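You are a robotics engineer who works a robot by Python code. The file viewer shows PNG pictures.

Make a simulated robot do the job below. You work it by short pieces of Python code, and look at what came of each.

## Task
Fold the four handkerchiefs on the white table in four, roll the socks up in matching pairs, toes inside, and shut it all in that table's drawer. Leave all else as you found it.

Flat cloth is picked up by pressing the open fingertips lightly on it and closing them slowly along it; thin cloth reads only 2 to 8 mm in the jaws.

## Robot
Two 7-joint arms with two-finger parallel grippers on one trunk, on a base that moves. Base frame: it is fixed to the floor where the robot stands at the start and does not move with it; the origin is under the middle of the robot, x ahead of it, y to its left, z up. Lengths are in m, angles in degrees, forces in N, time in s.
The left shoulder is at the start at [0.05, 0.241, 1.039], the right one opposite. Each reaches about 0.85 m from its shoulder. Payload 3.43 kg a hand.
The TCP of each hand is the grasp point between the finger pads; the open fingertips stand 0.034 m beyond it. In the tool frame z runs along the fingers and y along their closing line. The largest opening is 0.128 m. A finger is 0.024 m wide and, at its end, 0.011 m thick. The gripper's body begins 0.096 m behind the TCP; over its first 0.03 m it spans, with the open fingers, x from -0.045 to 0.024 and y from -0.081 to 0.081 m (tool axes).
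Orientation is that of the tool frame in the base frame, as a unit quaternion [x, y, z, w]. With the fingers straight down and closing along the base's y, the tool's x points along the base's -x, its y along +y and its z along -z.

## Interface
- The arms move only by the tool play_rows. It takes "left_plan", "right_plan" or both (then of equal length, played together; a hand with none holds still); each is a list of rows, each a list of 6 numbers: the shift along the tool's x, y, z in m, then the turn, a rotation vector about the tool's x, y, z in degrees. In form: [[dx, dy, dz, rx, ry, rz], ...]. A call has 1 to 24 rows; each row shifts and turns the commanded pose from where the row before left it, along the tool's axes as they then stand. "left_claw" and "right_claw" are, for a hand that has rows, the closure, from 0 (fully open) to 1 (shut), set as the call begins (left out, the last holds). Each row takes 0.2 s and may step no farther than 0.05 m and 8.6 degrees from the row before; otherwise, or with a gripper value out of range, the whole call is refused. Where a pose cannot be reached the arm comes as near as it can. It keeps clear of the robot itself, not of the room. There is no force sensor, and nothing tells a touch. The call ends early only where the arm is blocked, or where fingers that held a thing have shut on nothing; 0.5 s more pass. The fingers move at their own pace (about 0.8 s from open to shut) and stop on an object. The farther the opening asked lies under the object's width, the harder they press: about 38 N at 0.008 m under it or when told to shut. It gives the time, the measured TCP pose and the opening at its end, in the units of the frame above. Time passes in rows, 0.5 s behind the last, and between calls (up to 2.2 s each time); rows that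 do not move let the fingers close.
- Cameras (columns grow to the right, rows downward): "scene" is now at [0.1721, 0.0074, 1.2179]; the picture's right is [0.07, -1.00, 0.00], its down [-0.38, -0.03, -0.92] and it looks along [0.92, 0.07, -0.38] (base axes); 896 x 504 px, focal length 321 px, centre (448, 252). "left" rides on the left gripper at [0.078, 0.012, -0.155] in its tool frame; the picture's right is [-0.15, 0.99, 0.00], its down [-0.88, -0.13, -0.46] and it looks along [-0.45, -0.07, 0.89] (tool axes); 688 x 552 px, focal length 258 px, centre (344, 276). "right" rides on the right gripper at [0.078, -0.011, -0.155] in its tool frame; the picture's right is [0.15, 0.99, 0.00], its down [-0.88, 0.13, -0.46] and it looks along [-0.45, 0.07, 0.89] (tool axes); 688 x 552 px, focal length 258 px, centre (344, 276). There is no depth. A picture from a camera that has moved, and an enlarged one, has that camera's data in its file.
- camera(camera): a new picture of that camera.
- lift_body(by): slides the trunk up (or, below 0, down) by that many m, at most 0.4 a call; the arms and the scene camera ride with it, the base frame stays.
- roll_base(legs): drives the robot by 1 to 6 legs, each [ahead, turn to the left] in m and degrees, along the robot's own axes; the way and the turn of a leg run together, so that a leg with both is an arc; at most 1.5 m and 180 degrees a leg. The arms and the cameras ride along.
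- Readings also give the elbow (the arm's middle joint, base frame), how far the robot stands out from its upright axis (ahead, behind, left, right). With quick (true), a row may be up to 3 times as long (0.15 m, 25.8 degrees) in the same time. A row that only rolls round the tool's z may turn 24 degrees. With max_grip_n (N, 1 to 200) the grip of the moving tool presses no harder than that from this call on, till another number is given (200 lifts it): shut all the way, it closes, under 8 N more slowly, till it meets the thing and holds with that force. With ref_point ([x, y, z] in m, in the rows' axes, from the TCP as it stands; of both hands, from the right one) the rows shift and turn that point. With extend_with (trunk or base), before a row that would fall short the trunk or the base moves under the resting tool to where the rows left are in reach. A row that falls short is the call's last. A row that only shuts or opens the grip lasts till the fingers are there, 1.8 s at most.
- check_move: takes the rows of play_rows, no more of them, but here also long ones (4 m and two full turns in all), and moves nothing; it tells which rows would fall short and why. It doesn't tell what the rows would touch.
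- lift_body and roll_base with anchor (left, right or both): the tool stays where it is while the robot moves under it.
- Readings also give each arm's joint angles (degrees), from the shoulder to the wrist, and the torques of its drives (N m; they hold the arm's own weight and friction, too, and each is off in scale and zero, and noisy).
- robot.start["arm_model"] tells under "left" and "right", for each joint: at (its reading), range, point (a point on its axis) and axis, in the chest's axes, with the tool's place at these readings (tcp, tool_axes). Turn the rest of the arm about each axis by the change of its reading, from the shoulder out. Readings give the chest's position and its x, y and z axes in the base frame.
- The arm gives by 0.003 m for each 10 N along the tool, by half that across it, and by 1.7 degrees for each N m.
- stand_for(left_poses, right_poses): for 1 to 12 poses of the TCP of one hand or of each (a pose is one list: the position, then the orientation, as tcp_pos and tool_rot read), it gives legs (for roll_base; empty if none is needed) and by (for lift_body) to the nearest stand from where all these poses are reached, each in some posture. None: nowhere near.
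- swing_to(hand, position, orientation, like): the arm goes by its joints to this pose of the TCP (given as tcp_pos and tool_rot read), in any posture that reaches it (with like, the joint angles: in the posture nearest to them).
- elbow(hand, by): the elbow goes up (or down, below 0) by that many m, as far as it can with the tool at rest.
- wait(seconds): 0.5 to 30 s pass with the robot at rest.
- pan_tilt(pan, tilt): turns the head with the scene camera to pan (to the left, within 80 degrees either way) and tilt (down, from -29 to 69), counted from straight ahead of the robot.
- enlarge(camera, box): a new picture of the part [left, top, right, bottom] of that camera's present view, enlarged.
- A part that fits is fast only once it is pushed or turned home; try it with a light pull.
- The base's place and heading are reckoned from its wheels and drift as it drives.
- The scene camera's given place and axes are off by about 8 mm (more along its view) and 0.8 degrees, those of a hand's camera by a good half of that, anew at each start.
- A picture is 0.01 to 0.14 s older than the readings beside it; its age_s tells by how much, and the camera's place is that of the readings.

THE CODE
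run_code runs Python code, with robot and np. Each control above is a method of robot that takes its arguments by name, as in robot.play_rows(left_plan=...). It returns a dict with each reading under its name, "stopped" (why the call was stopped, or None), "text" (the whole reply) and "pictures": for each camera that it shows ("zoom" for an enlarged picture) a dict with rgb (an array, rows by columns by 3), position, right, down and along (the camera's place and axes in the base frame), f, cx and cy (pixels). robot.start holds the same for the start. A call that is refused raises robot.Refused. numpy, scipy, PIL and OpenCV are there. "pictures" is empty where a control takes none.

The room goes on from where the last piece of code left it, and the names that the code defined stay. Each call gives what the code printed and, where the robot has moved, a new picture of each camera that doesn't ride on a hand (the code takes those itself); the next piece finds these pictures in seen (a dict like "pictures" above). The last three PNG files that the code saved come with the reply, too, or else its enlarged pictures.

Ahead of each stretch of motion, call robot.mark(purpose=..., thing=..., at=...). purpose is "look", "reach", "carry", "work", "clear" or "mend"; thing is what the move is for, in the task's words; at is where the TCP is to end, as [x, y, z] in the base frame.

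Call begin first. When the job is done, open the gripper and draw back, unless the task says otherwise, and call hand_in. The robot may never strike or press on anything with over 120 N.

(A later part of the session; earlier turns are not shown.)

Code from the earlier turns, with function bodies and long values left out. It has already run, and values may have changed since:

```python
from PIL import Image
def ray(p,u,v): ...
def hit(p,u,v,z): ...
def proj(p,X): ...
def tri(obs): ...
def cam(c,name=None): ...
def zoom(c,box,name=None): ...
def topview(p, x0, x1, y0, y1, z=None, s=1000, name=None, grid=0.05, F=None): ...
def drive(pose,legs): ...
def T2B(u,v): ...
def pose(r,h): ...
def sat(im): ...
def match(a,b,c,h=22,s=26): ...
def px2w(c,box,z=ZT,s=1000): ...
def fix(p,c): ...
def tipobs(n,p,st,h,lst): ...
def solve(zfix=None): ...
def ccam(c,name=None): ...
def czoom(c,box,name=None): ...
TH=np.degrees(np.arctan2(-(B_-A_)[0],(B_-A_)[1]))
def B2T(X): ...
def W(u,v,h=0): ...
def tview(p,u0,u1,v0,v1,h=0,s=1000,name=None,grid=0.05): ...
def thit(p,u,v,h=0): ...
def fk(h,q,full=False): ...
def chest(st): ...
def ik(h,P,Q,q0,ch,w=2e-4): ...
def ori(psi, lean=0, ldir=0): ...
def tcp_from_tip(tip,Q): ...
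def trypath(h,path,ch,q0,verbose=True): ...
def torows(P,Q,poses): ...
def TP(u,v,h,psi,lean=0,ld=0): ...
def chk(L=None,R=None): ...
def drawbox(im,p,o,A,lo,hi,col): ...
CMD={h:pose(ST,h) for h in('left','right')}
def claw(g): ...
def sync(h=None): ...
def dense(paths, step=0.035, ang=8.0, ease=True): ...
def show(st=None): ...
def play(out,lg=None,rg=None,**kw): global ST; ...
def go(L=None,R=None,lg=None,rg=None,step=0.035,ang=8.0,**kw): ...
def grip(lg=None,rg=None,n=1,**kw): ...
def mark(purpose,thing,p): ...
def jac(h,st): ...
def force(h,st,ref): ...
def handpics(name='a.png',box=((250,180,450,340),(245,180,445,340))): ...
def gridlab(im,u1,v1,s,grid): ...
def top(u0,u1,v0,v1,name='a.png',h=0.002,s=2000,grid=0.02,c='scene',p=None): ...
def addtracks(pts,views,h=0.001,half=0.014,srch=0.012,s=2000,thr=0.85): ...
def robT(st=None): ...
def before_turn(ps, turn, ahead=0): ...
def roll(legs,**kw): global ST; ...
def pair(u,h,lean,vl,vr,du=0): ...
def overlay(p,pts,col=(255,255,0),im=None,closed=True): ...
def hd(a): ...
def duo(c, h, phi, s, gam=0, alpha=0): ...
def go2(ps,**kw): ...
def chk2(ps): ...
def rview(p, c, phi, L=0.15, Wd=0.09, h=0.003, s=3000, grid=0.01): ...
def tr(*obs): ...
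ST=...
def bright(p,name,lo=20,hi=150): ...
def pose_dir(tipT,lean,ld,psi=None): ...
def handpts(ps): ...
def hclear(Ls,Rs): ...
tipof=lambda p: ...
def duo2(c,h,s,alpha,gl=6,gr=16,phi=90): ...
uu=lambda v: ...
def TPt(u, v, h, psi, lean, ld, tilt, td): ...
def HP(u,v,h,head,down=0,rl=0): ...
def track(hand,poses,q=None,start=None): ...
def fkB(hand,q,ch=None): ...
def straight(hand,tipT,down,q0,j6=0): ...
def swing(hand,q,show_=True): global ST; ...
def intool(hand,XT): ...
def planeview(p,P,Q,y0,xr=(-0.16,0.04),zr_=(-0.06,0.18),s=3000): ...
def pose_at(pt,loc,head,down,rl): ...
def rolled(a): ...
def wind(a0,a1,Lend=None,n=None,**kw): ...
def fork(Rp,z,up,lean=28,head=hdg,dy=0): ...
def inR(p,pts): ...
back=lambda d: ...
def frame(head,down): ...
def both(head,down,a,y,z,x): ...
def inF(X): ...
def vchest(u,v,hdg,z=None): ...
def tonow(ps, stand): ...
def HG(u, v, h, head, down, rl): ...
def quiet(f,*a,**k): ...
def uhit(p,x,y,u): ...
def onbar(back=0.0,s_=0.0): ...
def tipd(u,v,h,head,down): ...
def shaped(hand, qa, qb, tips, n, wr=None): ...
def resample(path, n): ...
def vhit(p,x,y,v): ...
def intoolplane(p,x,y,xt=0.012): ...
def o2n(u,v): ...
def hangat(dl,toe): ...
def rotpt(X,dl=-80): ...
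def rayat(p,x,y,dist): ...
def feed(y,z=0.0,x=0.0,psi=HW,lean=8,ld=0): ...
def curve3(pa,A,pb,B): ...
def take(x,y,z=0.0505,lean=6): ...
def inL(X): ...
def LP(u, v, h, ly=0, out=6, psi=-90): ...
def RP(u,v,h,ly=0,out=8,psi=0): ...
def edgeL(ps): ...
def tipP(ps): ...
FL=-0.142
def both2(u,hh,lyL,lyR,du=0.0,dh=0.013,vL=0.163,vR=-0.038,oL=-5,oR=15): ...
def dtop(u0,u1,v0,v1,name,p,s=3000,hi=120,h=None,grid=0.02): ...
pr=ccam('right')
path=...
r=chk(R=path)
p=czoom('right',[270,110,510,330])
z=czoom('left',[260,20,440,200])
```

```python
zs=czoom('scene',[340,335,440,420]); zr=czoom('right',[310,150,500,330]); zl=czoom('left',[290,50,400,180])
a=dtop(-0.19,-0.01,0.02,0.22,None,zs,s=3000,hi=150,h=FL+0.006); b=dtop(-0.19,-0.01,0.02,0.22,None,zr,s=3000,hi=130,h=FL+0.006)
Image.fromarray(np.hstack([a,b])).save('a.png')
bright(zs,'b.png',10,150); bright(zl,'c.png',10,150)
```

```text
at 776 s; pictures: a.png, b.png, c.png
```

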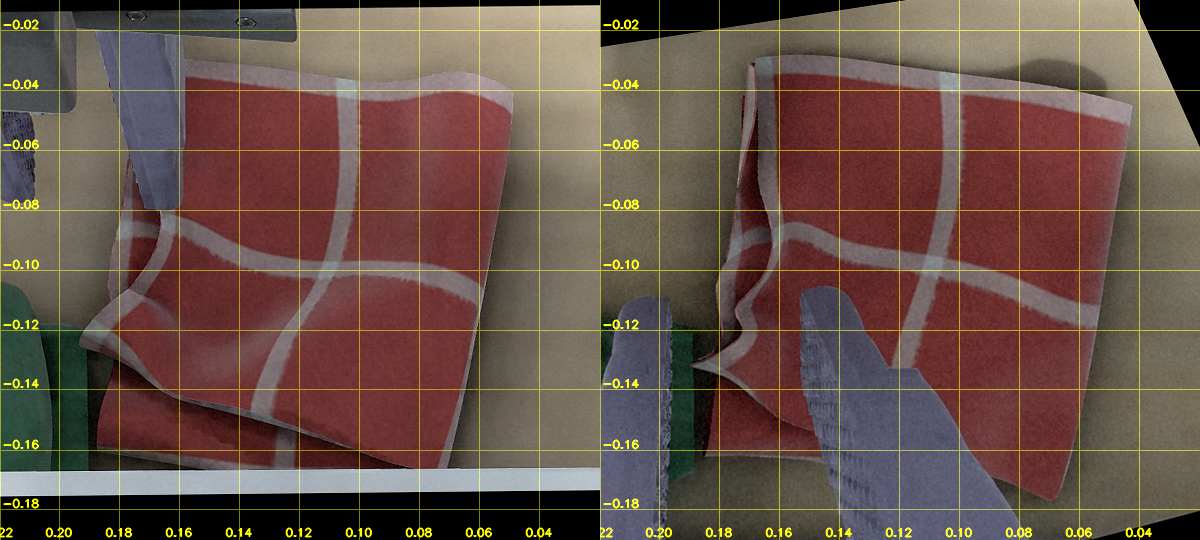

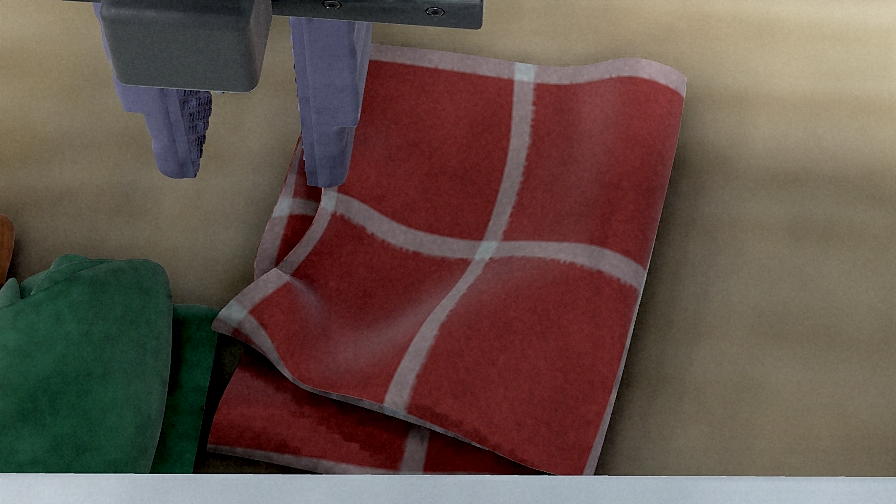

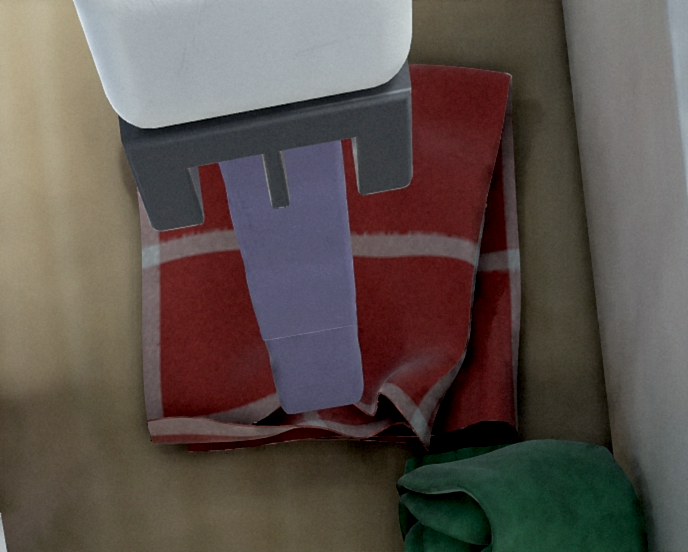

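```python
bright(zr,'a.png',10,130)
tr((zs,212,328),(zl,430,449))
tr((zs,275,268),(zl,378,393))
tr((zs,300,386),(zl,462,368))
tr((zs,686,78),(zl,150,60)) if False else None
tr((zs,397,408),(zl,476,246))
tr((zs,207,450),(zl,516,432))
```

```text
[-0.1284  0.1905 -0.1257] [[-0.2, 0.2], [-0.2, -0.1]]
[-0.1127  0.1723 -0.1178] [[0.2, -0.3], [0.3, 0.1]]
[-0.1432  0.1622 -0.1326] [[-0.9, 1.2], [-1.0, -0.5]]
[-0.152   0.129  -0.1205] [[0.7, -1.1], [0.9, 0.5]]
[-0.1604  0.1867 -0.1341] [[1.2, -1.5], [1.3, 0.6]]
at 776 s; pictures: a.png
```

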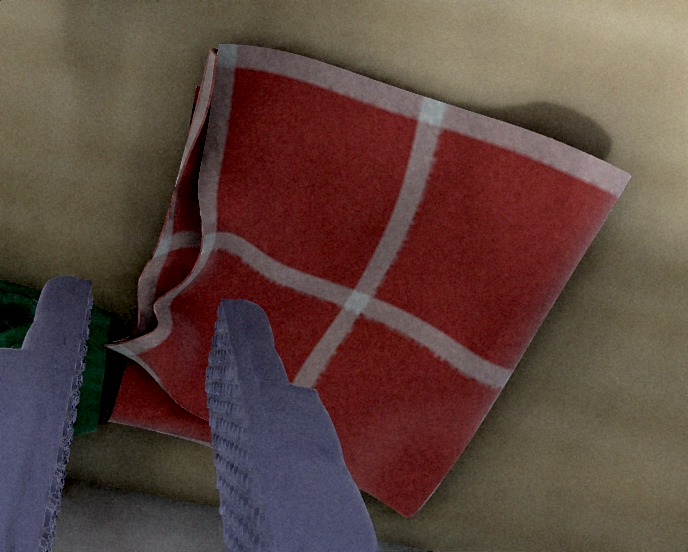

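```python
zs=czoom('scene',[535,315,645,415]); bright(zs,'a.png',10,190)
dtop(-0.19,0.04,-0.34,-0.14,'b.png',pr,s=3500,hi=190)
```

```text
at 776 s; pictures: a.png, b.png
```

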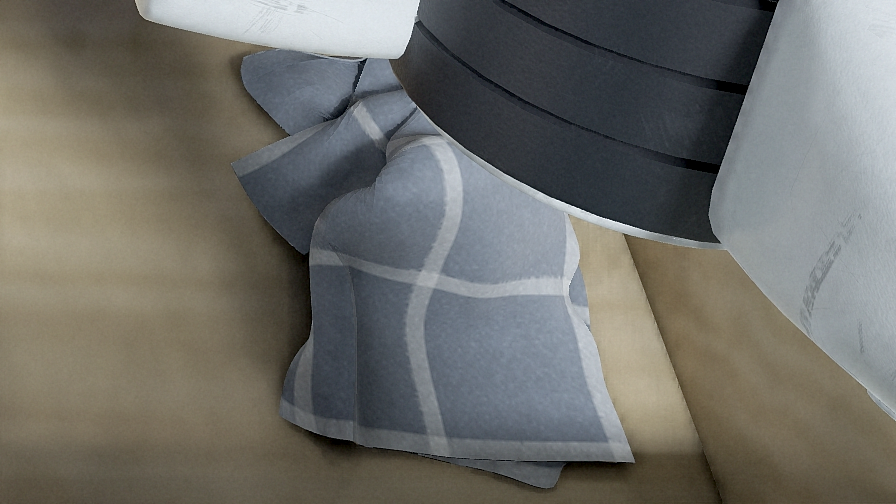

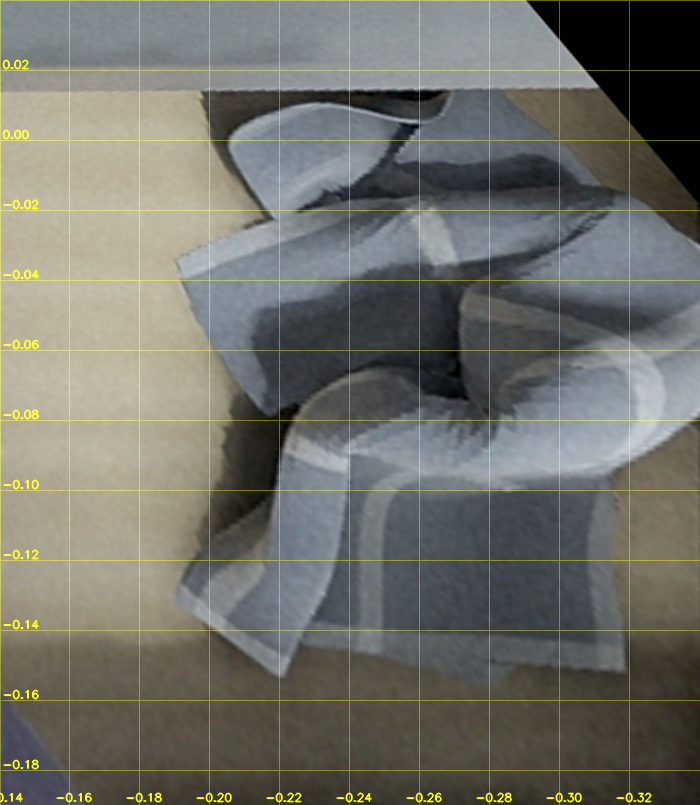

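```python
def simtrack(hand,path,q0):
    q=np.array(q0,float); ch=chest(ST); worst=0; qs=[]
    for P,Q in dense({hand:path},0.03,8)[hand]:
        q,e=ik(hand,P,Q,q,ch); worst=max(worst,e); qs.append(q)
    qs=np.array(qs); return np.round(qs.min(0)),np.round(qs.max(0)),round(worst,4)
S=[(-0.034,0.254,0),(-0.064,0.217,0),(-0.12,0.166,0),(-0.165,0.118,0),(-0.135,0.094,3),(-0.10,0.062,7),(-0.067,0.012,11)]
for vL in(0.03,-0.03,-0.09):
  for oL in(-5,10,20):
    path=[LP(-0.06,0.15,0.14,0,0)]+[LP(u,vL,FL+hh,ly,oL) for u,hh,ly in S]
    r=quiet(chk,L=path); print('L',vL,oL,r['text'][:150])
for vR in(-0.17,-0.23,-0.29):
  for oR,psi in((5,0),(5,-45),(5,-80),(15,-45)):
    path=[RP(-0.06,-0.04,0.14,0,10)]+[RP(u+0.02,vR,FL+hh,ly,oR,psi) for u,hh,ly in S]
    r=quiet(chk,R=path); print('R',vR,oR,psi,r['text'][:150], simtrack('right',path,[64,25,-92,102,-116,83,79]))
```

```text
L 0.03 -5 left hand would fall short: row 1, 2, 3, 4, 5, 6, 7, 8 (row 1: the arm would meet the other arm; short by 0.041 m and 4.0 degrees; no clear posture re
L 0.03 10 left hand would fall short: row 1, 2, 3, 4, 5, 6, 7, 8 (row 1: the arm would meet the other arm; short by 0.041 m and 4.0 degrees; no clear posture re
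L 0.03 20 left hand would fall short: row 1, 2, 3, 4, 5, 6, 7, 8 (row 1: the arm would meet the other arm; short by 0.041 m and 4.0 degrees; no clear posture re
L -0.03 -5 left hand would fall short: row 1, 2, 3, 4, 5, 6, 7, 8 (row 1: the arm would meet the other arm; short by 0.041 m and 4.0 degrees; another posture of 
L -0.03 10 left hand would fall short: row 1, 2, 3, 4, 5, 6, 7, 8 (row 1: the arm would meet the other arm; short by 0.041 m and 4.0 degrees; no clear posture re
L -0.03 20 left hand would fall short: row 1, 2, 3, 4, 5, 6, 7, 8 (row 1: the arm would meet the other arm; short by 0.041 m and 4.0 degrees; no clear posture re
L -0.09 -5 left hand would fall short: row 1, 2, 3, 4, 5, 6, 7, 8 (row 1: the arm would meet the other arm; short by 0.041 m and 4.0 degrees; another posture of 
L -0.09 10 left hand would fall short: row 1, 2, 3, 4, 5, 6, 7, 8 (row 1: the arm would meet the other arm; short by 0.041 m and 4.0 degrees; another posture of 
L -0.09 20 left hand would fall short: row 1, 2, 3, 4, 5, 6, 7, 8 (row 1: the arm would meet the other arm; short by 0.041 m and 4.0 degrees; another posture of 
R -0.17 5 0 every row is in reach (array([  54.,   34.,  -86.,  100., -128.,   66.,   56.]), array([ 83.,  56., -71., 127., -89.,  99.,  70.]), np.float64(0.0))
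R -0.17 5 -45 every row is in reach (array([  54.,   33.,  -86.,  100., -128.,   66.,   76.]), array([ 83.,  56., -71., 127., -89.,  98., 115.]), np.float64(0.0))
R -0.17 5 -80 every row is in reach (array([  53.,   32.,  -85.,  100., -128.,   66.,   79.]), array([ 83.,  55., -71., 127., -89.,  99., 150.]), np.float64(0.0))
R -0.17 15 -45 every row is in reach (array([  49.,   35.,  -80.,  100., -120.,   55.,   75.]), array([ 82.,  64., -67., 127., -87.,  96., 105.]), np.float64(0.0))
R -0.23 5 0 every row is in reach (array([  52.,   35.,  -83.,  100., -124.,   62.,   48.]), array([ 83.,  67., -70., 127., -88.,  99.,  68.]), np.float64(0.0))
R -0.23 5 -45 every row is in reach (array([  52.,   35.,  -83.,  100., -125.,   62.,   75.]), array([ 83.,  67., -70., 127., -89.,  98., 105.]), np.float64(0.0))
R -0.23 5 -80 every row is in reach (array([  51.,   33.,  -82.,  100., -125.,   62.,   78.]), array([ 83.,  67., -70., 127., -89.,  99., 139.]), np.float64(0.0))
R -0.23 15 -45 every row is in reach (array([  47.,   36.,  -78.,   99., -113.,   52.,   73.]), array([ 82.,  74., -66., 124., -85.,  97.,  93.]), np.float64(0.0))
R -0.29 5 0 every row is in reach (array([  51.,   36.,  -82.,   98., -119.,   57.,   39.]), array([ 83.,  76., -69., 124., -88.,  99.,  69.]), np.float64(0.0))
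R -0.29 5 -45 every row is in reach (array([  51.,   36.,  -82.,   98., -119.,   57.,   71.]), array([ 83.,  76., -69., 124., -88.,  99.,  93.]), np.float64(0.0))
R -0.29 5 -80 every row is in reach (array([  51.,   35.,  -82.,   98., -119.,   57.,   77.]), array([ 83.,  76., -69., 124., -88.,  99., 128.]), np.float64(0.0))
R -0.29 15 -45 every row is in reach (array([  48.,   36.,  -79.,   95., -104.,   48.,   68.]), array([ 82.,  82., -65., 120., -83.,  97.,  80.]), np.float64(0.0))
at 776 s; pictures: scene
```

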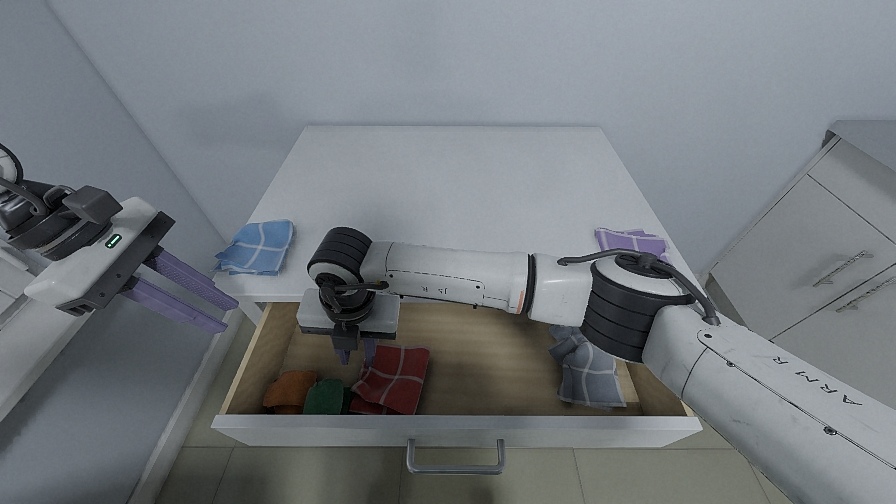

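```python
hov=TP(-0.068,-0.195,-0.085,-18,10,-18)
path=[RP(-0.095,0.08,-0.05,0,5),TP(-0.085,-0.10,-0.05,-10,6,-10),hov]
r=chk(R=path)
mark('mend','grey handkerchief',TP(-0.045,-0.205,-0.14,-18,10,-18))
go(R=path,rg=0.045,step=0.045); show()
pr=ccam('right'); bright(pr,'a.png',10,200)
zr=czoom('right',[250,90,520,330]); bright(zr,'b.png',10,200)
dtop(-0.19,0.04,-0.34,-0.14,'c.png',pr,s=3500,hi=190)
```

```text
every row is in reach
left tip [-0.0911  0.3323  0.0697] gap 0.0258 err mm [-1.1  2.3 -0.3] q [107, 80, -115, 109, -69, 72, -66] tq [7.37, -4.06, 5.95, -0.07]
right tip [-0.07   -0.1958 -0.0846] gap 0.0454 err mm [-1.8 -1.1  0.4] q [62, 49, -90, 114, -126, 78, 88] tq [11.79, 1.4, 5.13, 1.88]
t 778.1 stopped None chest z 1.1879
at 778 s; pictures: scene, a.png, b.png, c.png
```

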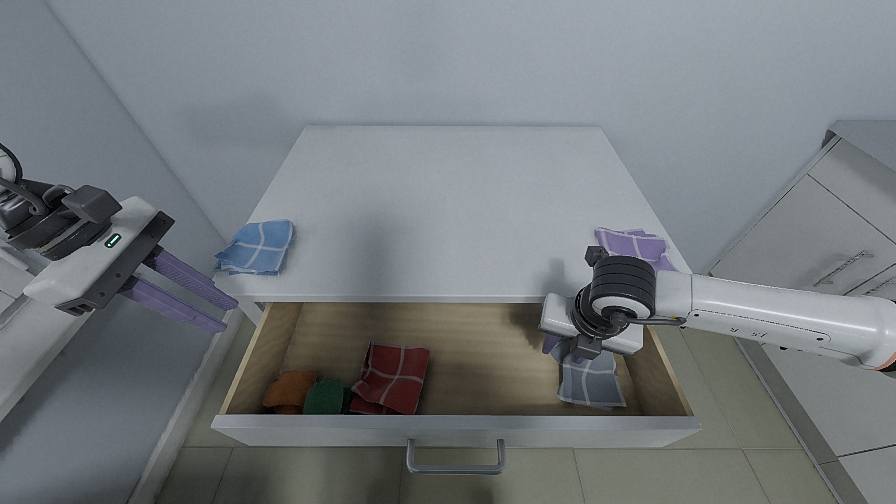

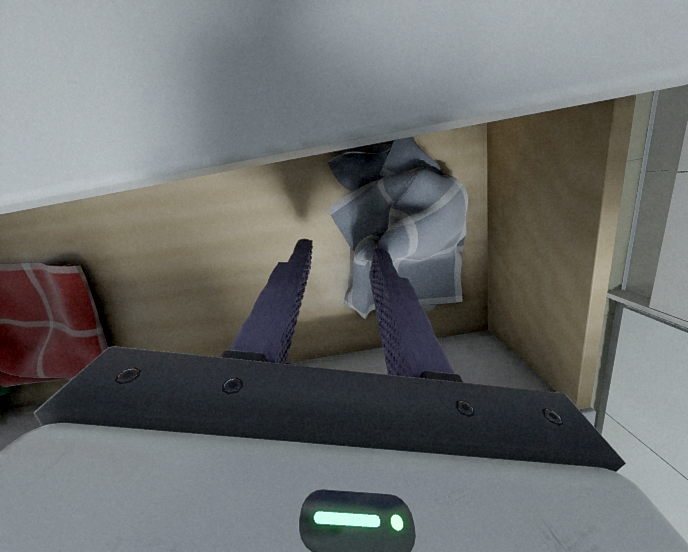

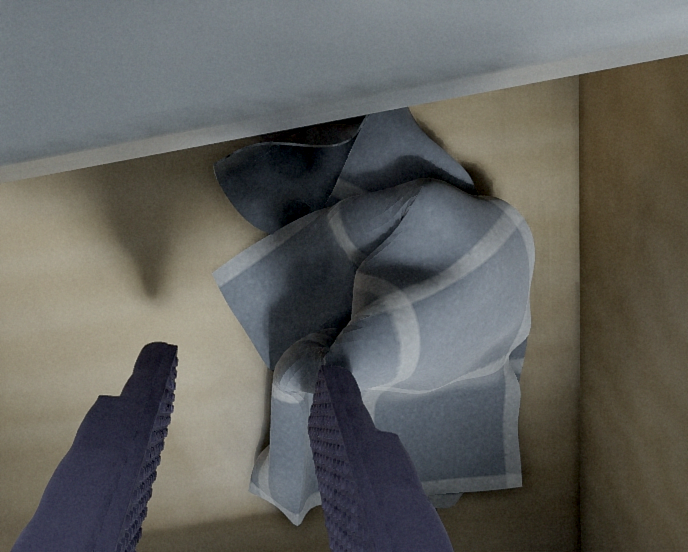

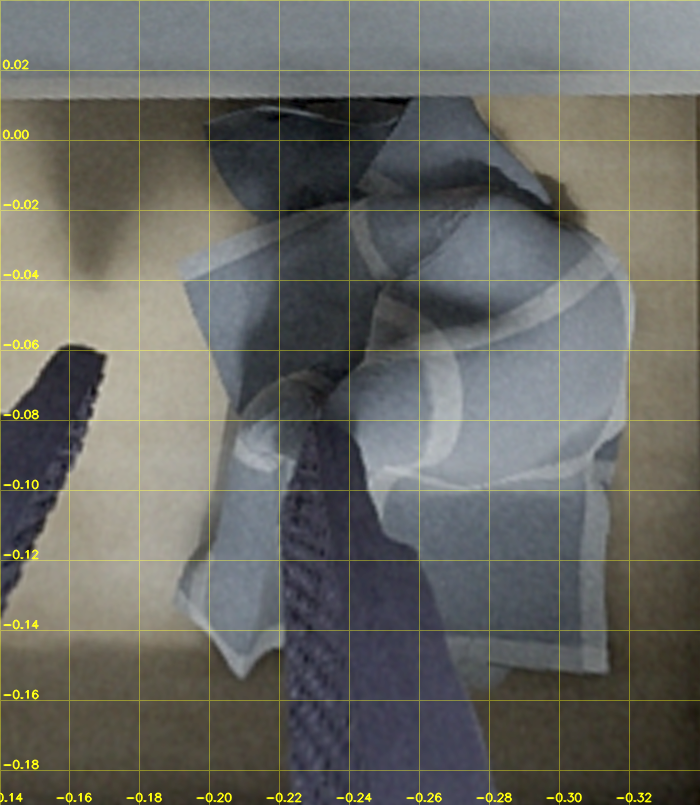

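```python
def gp(h,u=-0.039,v=-0.199): return TPt(u,v,h,-18,13,-18,1.5,-108)
path=[gp(-0.112,-0.041),gp(-0.132),gp(-0.1395)]
for p in path: 
    X=np.array([B2T(x) for x in handpts(p)]); print(np.round(X[X[:,2]<0.004][:,0].max(),3) if (X[:,2]<0.004).any() else None, np.round(X[:18,0].max(),3),np.round(X[:18,2].min(),3))
r=chk(R=path)
go(R=path,step=[0.025,0.015,0.005]); show()
pr=ccam('right'); bright(pr,'a.png',10,200)
zr=czoom('right',[260,150,440,330]); bright(zr,'b.png',10,200)
```

```text
-0.041 -0.02 0.002
-0.018 -0.018 -0.018
-0.018 -0.018 -0.025
every row is in reach
left tip [-0.0914  0.3323  0.0699] gap 0.0258 err mm [-1.5  2.2 -0.1] q [107, 80, -115, 109, -70, 72, -66] tq [7.17, -3.46, 5.85, -0.26]
right tip [-0.0412 -0.1989 -0.1361] gap 0.0454 err mm [-2.2 -0.1  3.4] q [58, 44, -92, 104, -133, 73, 87] tq [9.51, 0.73, 3.99, 0.93]
t 779.2 stopped None chest z 1.188
at 779 s; pictures: scene, a.png, b.png
```

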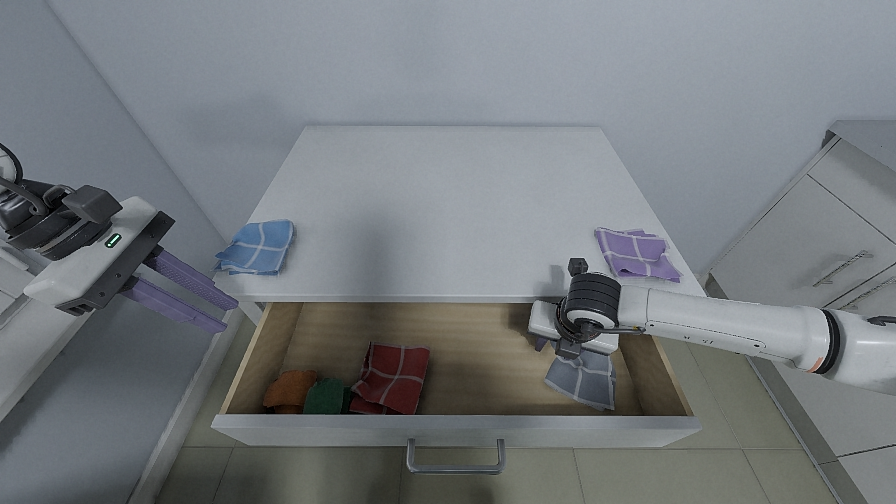

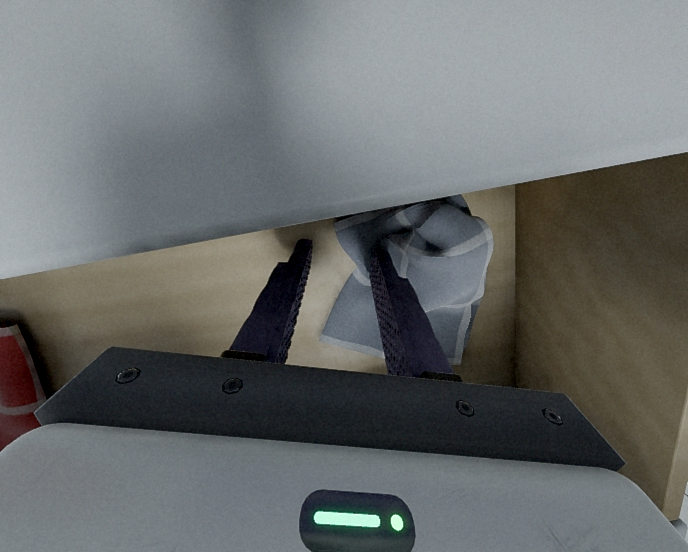

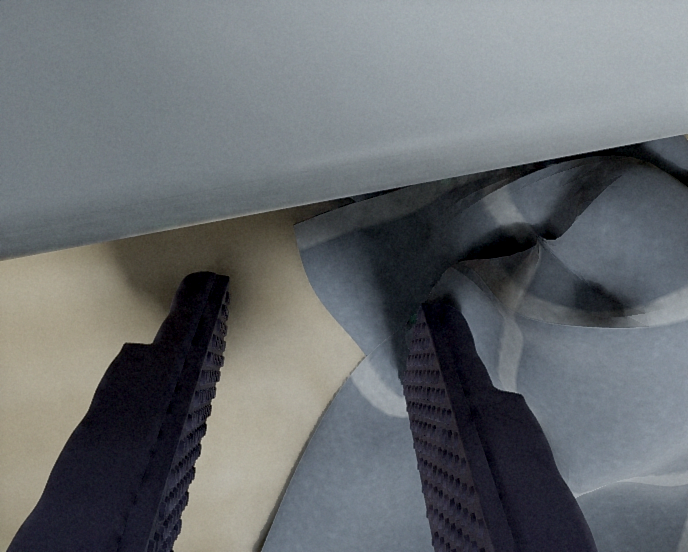

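```python
im=dtop(-0.10,0.0,-0.28,-0.15,None,zr,s=6000,hi=150,grid=0.01)
import cv2
P,Q=pose(ST,'right'); g=ST['right_finger_gap']
im=np.ascontiguousarray(im)
for sgn in(-1,1):
    pts=[B2T(P+Q.apply([x,sgn*y,0.034])) for x,y in((-0.012,g/2),(0.012,g/2),(0.012,g/2+0.011),(-0.012,g/2+0.011))]
    print(np.round(pts,4))
    cv2.polylines(im,[np.array([[(-0.15-p[1])*6000,(0-p[0])*6000] for p in pts]).astype(np.int32)],True,(255,0,0),1)
Image.fromarray(im).save('a.png')
zs=czoom('scene',[520,320,640,415]); bright(zs,'b.png',10,190)
```

```text
[[-0.0453 -0.1738 -0.1394]
 [-0.023  -0.1809 -0.134 ]
 [-0.0196 -0.1705 -0.1343]
 [-0.0419 -0.1633 -0.1397]]
[[-0.0594 -0.2169 -0.1382]
 [-0.0371 -0.224  -0.1329]
 [-0.0406 -0.2345 -0.1326]
 [-0.0628 -0.2273 -0.138 ]]
at 779 s; pictures: a.png, b.png
```

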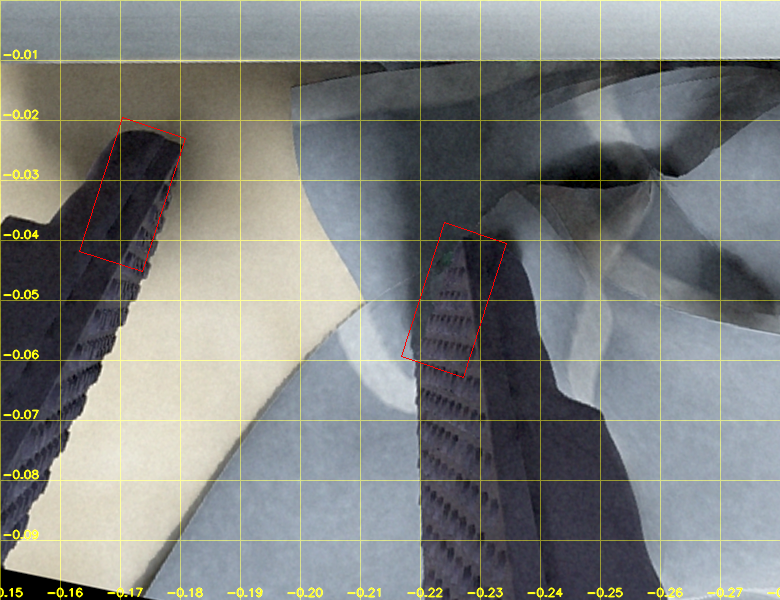

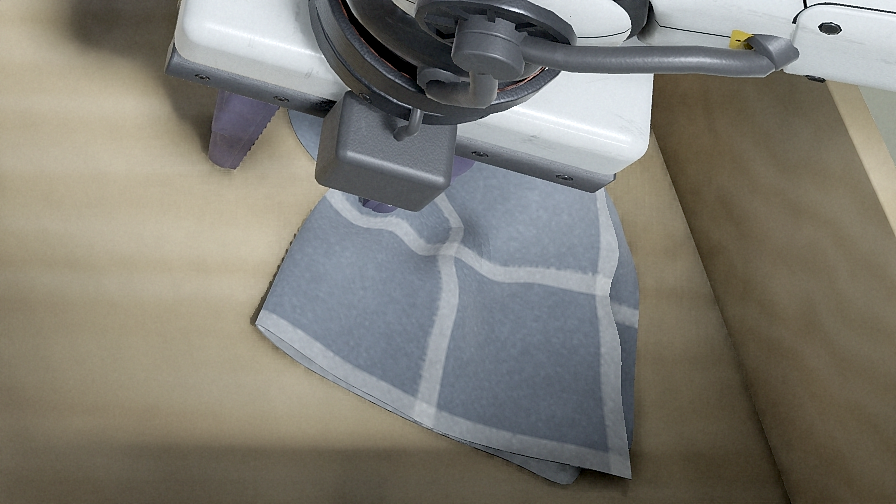

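```python
def gp2(u,v,h,ly=13,psi=-18): return TPt(u,v,h,psi,ly,psi,0,0)
path=[gp2(-0.045,-0.198,-0.138),gp2(-0.072,-0.192,-0.138),gp2(-0.072,-0.192,-0.125),gp2(-0.060,-0.188,-0.105,8,-15)]
r=chk(R=path)
go(R=path,step=[0.01,0.014,0.015,0.02]); show()
pr=ccam('right'); 
zr=czoom('right',[260,130,480,330]); bright(zr,'b.png',10,200)
dtop(-0.14,0.0,-0.30,-0.14,'a.png',zr,s=5000,hi=150,grid=0.01)
zs=czoom('scene',[520,320,640,415]); bright(zs,'c.png',10,190)
```

```text
every row is in reach
left tip [-0.0913  0.3319  0.0697] gap 0.0258 err mm [-1.3  1.9 -0.3] q [107, 80, -115, 109, -70, 72, -66] tq [7.81, -3.29, 5.77, 0.02]
right tip [-0.0623 -0.1881 -0.1045] gap 0.0454 err mm [-2.3 -0.2  0.5] q [62, 46, -91, 109, -124, 76, 83] tq [11.56, 1.09, 5.34, 1.23]
t 780.6 stopped None chest z 1.1878
at 781 s; pictures: scene, b.png, a.png, c.png
```

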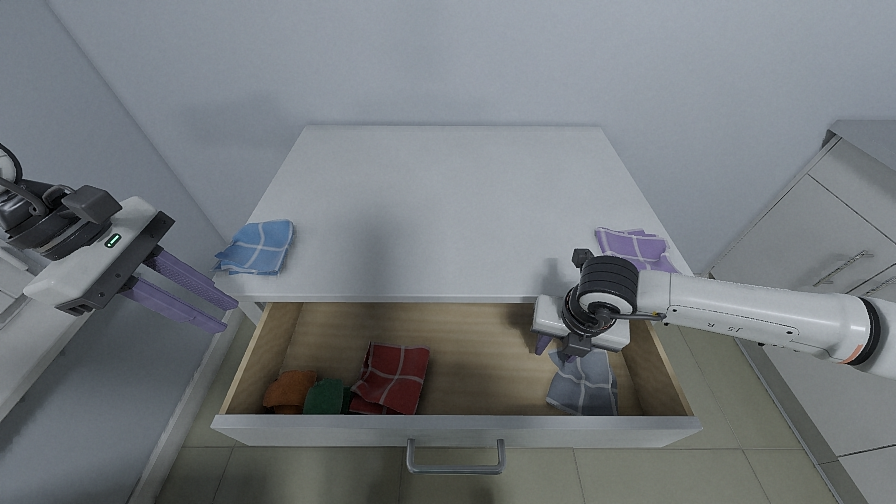

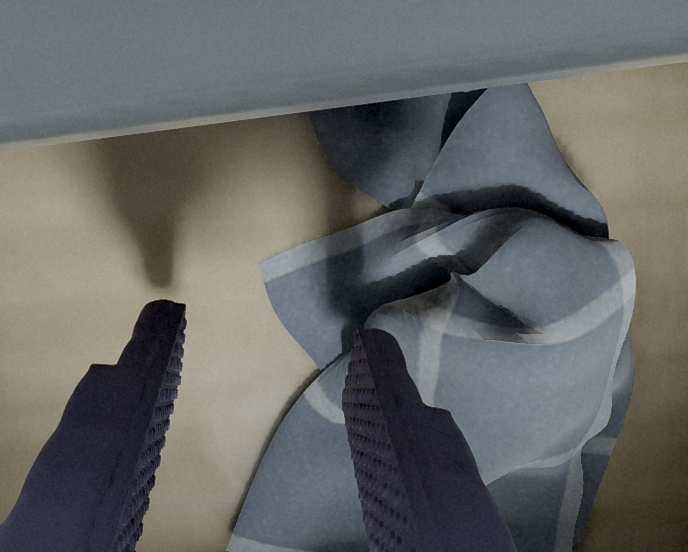

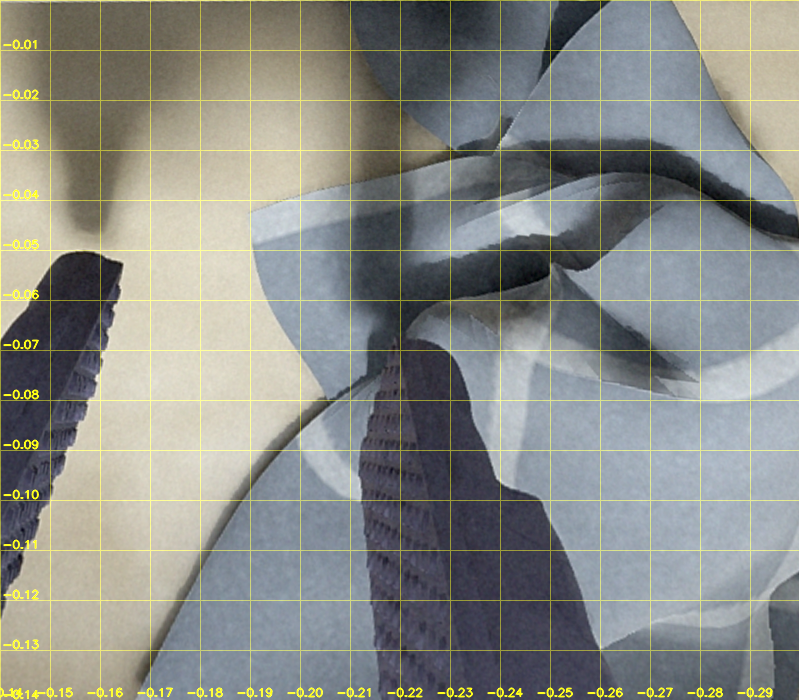

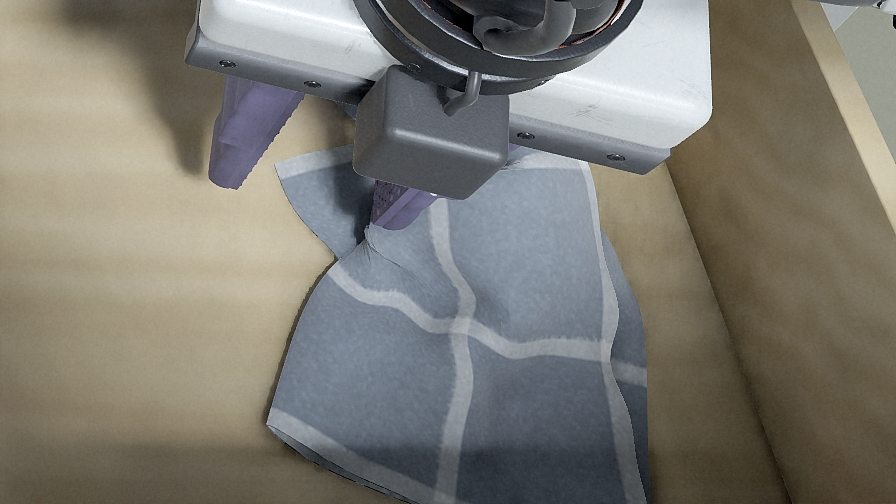

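```python
def gp(h,u=-0.0385,v=-0.2015): return TPt(u,v,h,-6,7,-6,1.0,-96)
path=[gp(-0.106,-0.040,-0.193),gp(-0.122,-0.035,-0.199),gp(-0.133,-0.037),gp(-0.1405)]
for p in path: 
    X=np.array([B2T(x) for x in handpts(p)]); print(np.round(X[:18,0].max(),3),np.round(X[:18,2].min(),3), np.round(X[18:26,2].min(),3))
r=chk(R=path)
go(R=path,step=[0.02,0.018,0.012,0.005]); show()
zr=czoom('right',[260,150,440,330]); bright(zr,'b.png',10,200)
def fingmap(hand,z,u0,u1,v0,v1,name,s=6000,hi=150,h=None):
    im=np.ascontiguousarray(dtop(u0,u1,v0,v1,None,z,s=s,hi=hi,grid=0.01,h=h))
    P,Q=pose(ST,hand); g=ST[hand+'_finger_gap']
    for sgn in(-1,1):
        pts=[B2T(P+Q.apply([x,sgn*y,0.034])) for x,y in((-0.012,g/2),(0.012,g/2),(0.012,g/2+0.011),(-0.012,g/2+0.011))]
        cv2.polylines(im,[np.array([[(v1-p[1])*s,(u1-p[0])*s] for p in pts]).astype(np.int32)],True,(255,0,0),1)
    Image.fromarray(im).save(name)
fingmap('right',zr,-0.10,0.0,-0.28,-0.15,'a.png')
```

```text
-0.023 0.016 0.069
-0.018 0.0 0.053
-0.02 -0.011 0.042
-0.022 -0.018 0.034
every row is in reach
left tip [-0.0915  0.3322  0.0699] gap 0.0258 err mm [-1.6  2.1 -0.1] q [107, 80, -115, 109, -70, 72, -66] tq [7.24, -3.62, 5.94, 0.1]
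right tip [-0.0406 -0.2019 -0.1376] gap 0.0454 err mm [-1.9 -0.4  2.9] q [60, 44, -92, 99, -123, 70, 68] tq [10.35, 0.56, 3.99, 1.38]
t 781.9 stopped None chest z 1.188
at 782 s; pictures: scene, b.png, a.png
```

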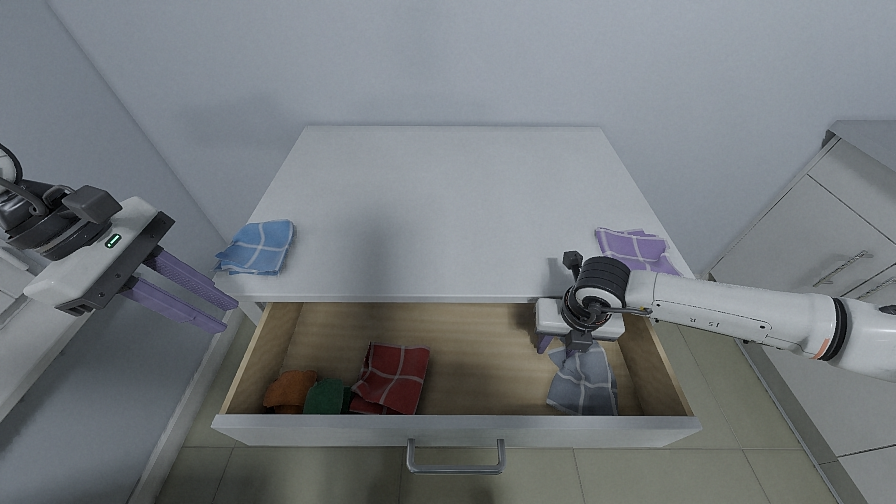

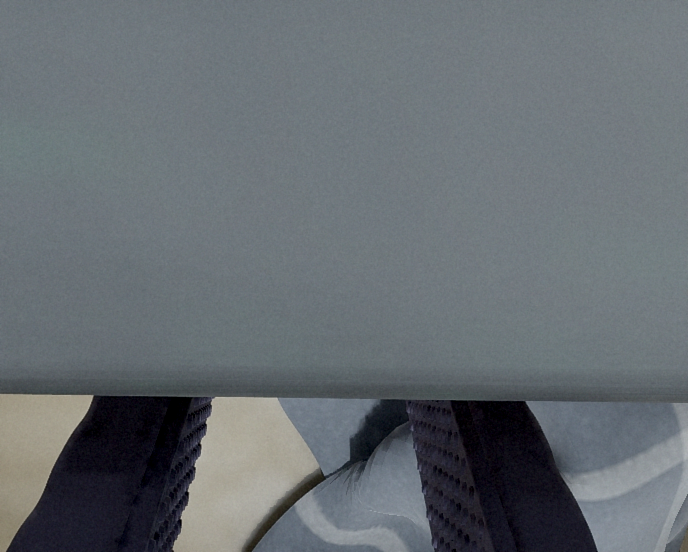

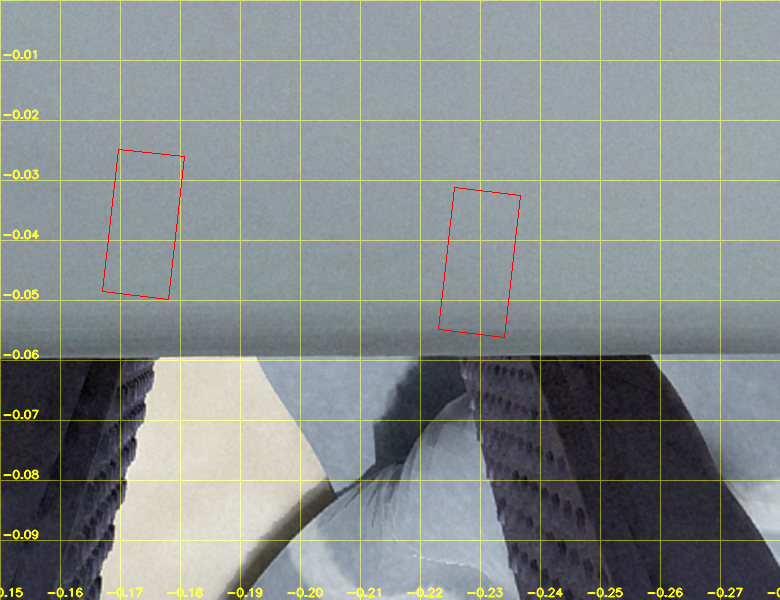

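```python
zs=czoom('scene',[525,325,600,385]); bright(zs,'a.png',10,190)
grip(rg=0.0,n=1,max_grip_n=22); show()
zs=czoom('scene',[525,325,600,385]); bright(zs,'b.png',10,190)
zr=czoom('right',[260,200,440,380]); bright(zr,'c.png',10,200)
```

```text
left tip [-0.0915  0.3322  0.0697] gap 0.0258 err mm [-1.6  2.1 -0.3] q [107, 80, -115, 109, -70, 72, -66] tq [7.64, -3.35, 5.85, -0.04]
right tip [-0.0406 -0.2017 -0.1374] gap 0.0017 err mm [-1.9 -0.2  3.2] q [60, 44, -92, 99, -123, 70, 68] tq [10.33, 0.27, 3.69, 1.15]
t 784.3 stopped None chest z 1.1878
at 784 s; pictures: scene, a.png, b.png, c.png
```

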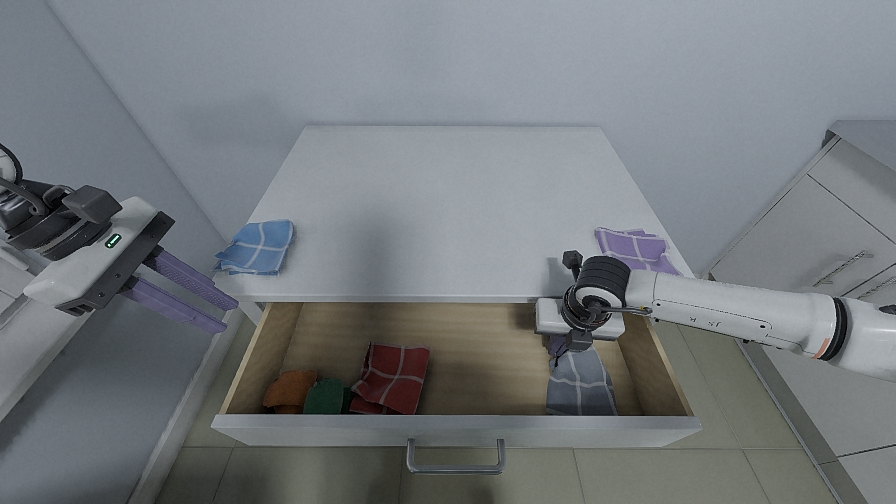

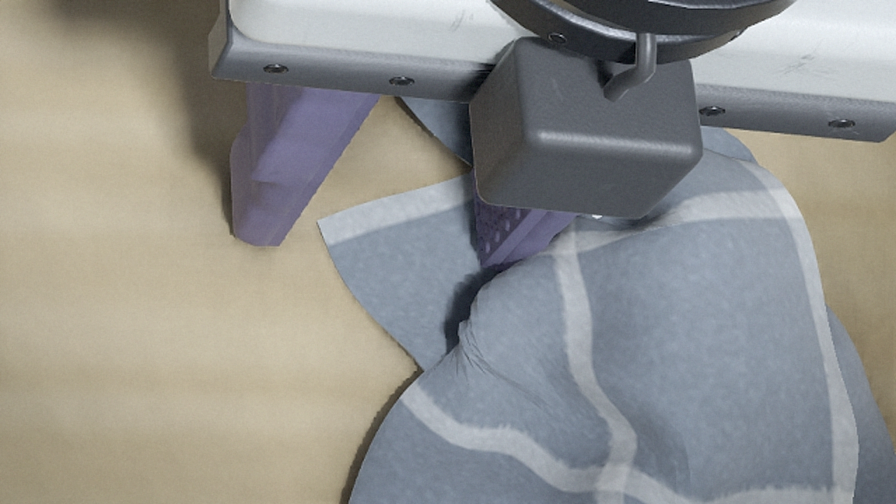

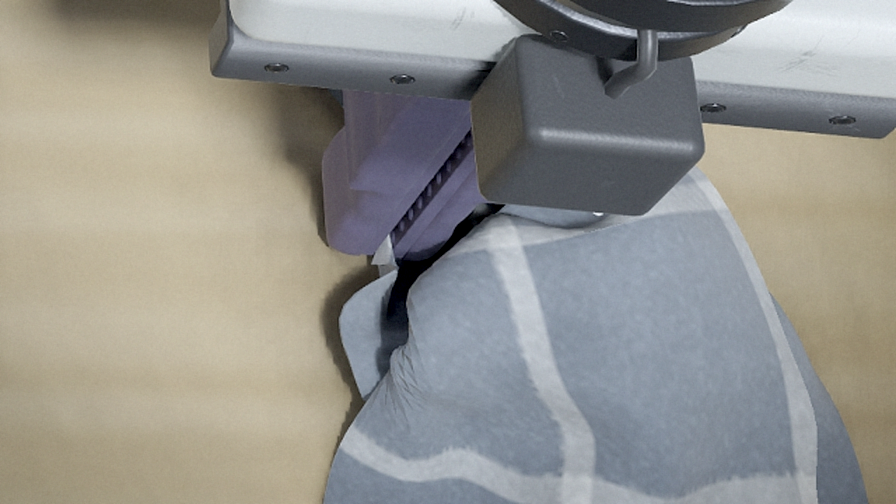

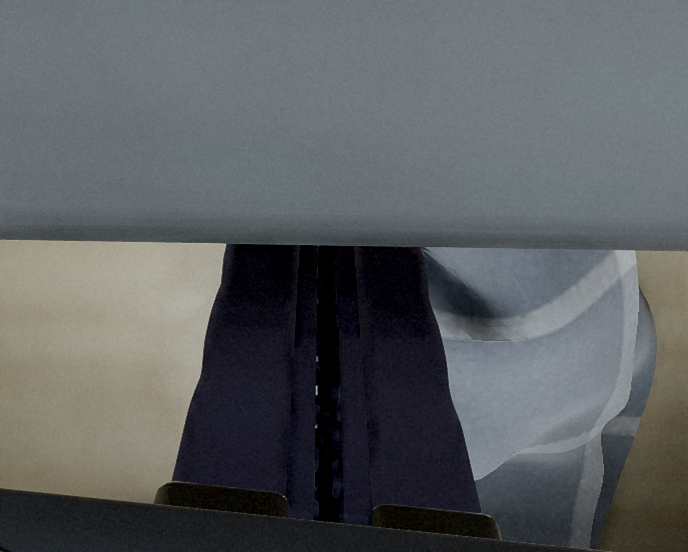

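```python
print(np.round(CMD['left'][1].as_matrix(),2), TH)
Rp=[gp(-0.12,-0.045),TP(-0.07,-0.195,-0.05,-8,8,0),TP(-0.085,-0.17,0.10,-10,15,30),TP(-0.085,-0.12,0.24,-12,23,42),TP(-0.08,-0.08,0.34,-12,28,45)]
L0=CMD['left']
Lp=[L0,L0,HP(-0.10,0.27,0.085,-88,36,0),HP(-0.105,0.20,0.10,-82,24,0),HP(-0.115,0.14,0.11,-75,15,0)]
r=chk(L=Lp,R=Rp)
print(track('left',Lp),track('right',Rp)); print(hclear(Lp,Rp))
```

```text
[[ 0.07 -1.    0.03]
 [-0.92 -0.07 -0.37]
 [ 0.37  0.   -0.93]] 4.213060248504204
every row is in reach
(array([  77.,   83., -112.,  122.,   -2.,   31., -121.]), np.float64(0.0)) (array([105.,  43., -59., 117., -76.,  97.,  92.]), np.float64(0.0))
[0.441, 0.441, 0.44, 0.432, 0.428, 0.434, 0.431, 0.425, 0.419, 0.412, 0.406, 0.401, 0.398, 0.395, 0.392, 0.389, 0.381, 0.368, 0.357, 0.347, 0.339, 0.332, 0.326, 0.322, 0.32]
at 784 s; pictures: scene
```

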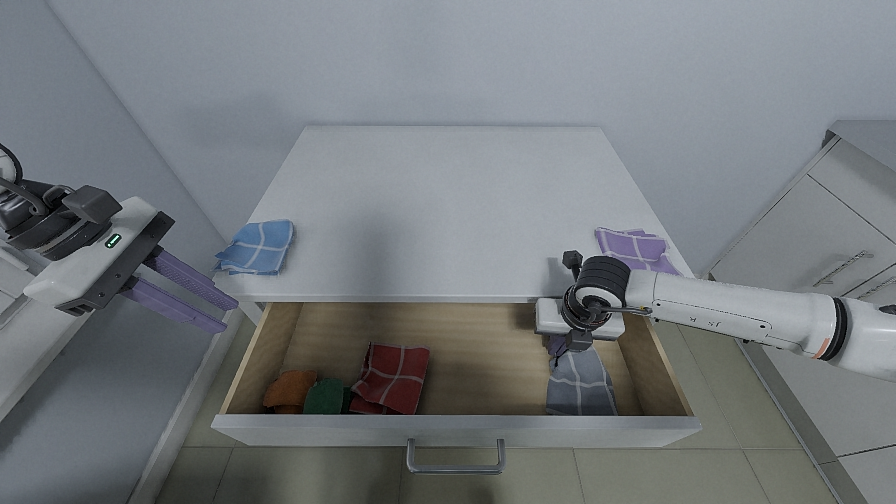

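```python
Lp=[L0,HP(-0.093,0.32,0.072,-90,62,0),HP(-0.10,0.26,0.085,-88,42,0),HP(-0.105,0.20,0.10,-82,26,0),HP(-0.115,0.14,0.11,-75,15,0)]
r=chk(L=Lp,R=Rp)
mark('mend','grey handkerchief',Rp[-1])
go(L=Lp,R=Rp,lg=0.05,step=[0.015,0.03,0.04,0.04,0.035],max_grip_n=200); show()
pl=ccam('left'); bright(pl,'a.png',10,220)
zs=czoom('scene',[380,60,640,360]); bright(zs,'b.png',10,220)
pr=ccam('right'); bright(pr,'c.png',10,220)
```

```text
every row is in reach
left tip [-0.1166  0.1423  0.1092] gap 0.0498 err mm [-1.7  2.2 -0.7] q [82, 83, -118, 122, -1, 31, -122] tq [6.31, 1.55, 4.73, 2.04]
right tip [-0.0825 -0.081   0.3411] gap 0.0017 err mm [-2.4 -1.2  1.1] q [105, 43, -59, 117, -76, 98, 92] tq [10.88, -0.51, 4.73, -2.65]
t 787.9 stopped None chest z 1.1881
at 790 s; pictures: scene, a.png, b.png, c.png
```

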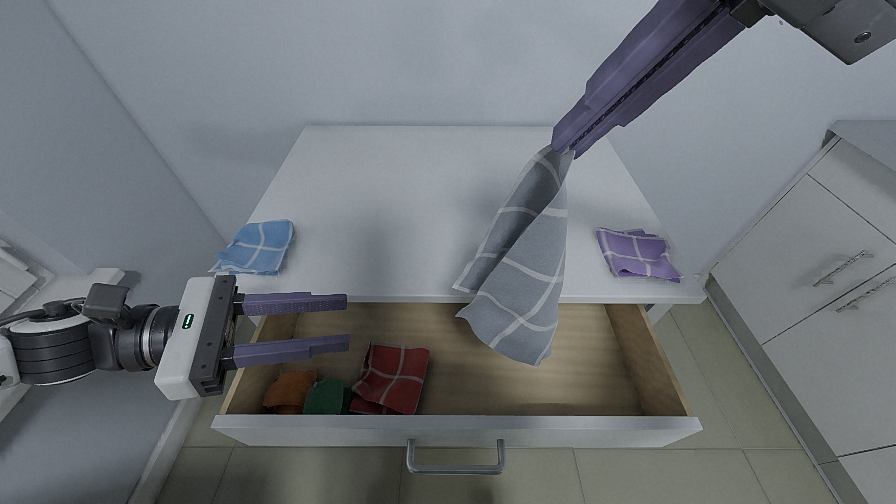

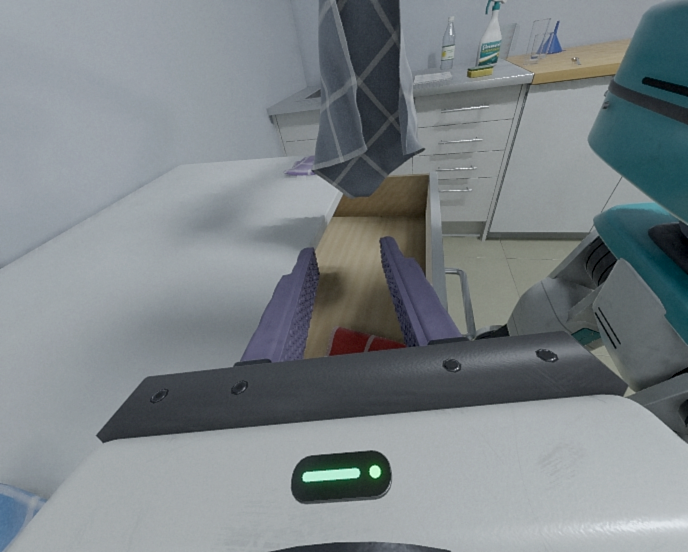

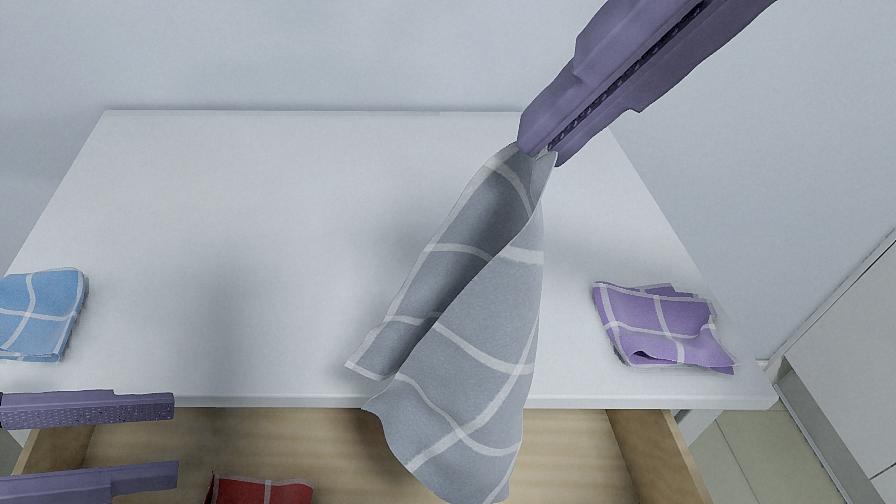

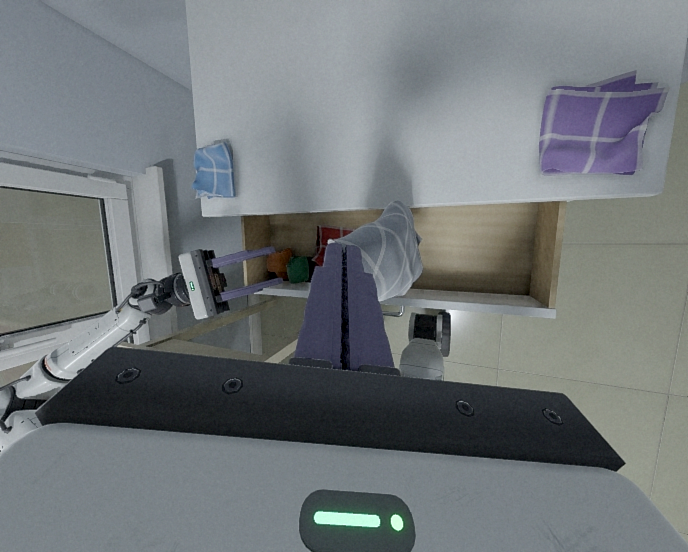

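```python
zl=czoom('left',[290,70,450,210]); bright(zl,'a.png',10,220)
zs=czoom('scene',[430,230,590,380]); bright(zs,'b.png',10,220)
zr=czoom('right',[320,190,440,310]); bright(zr,'c.png',10,220)
```

```text
at 794 s; pictures: a.png, b.png, c.png
```

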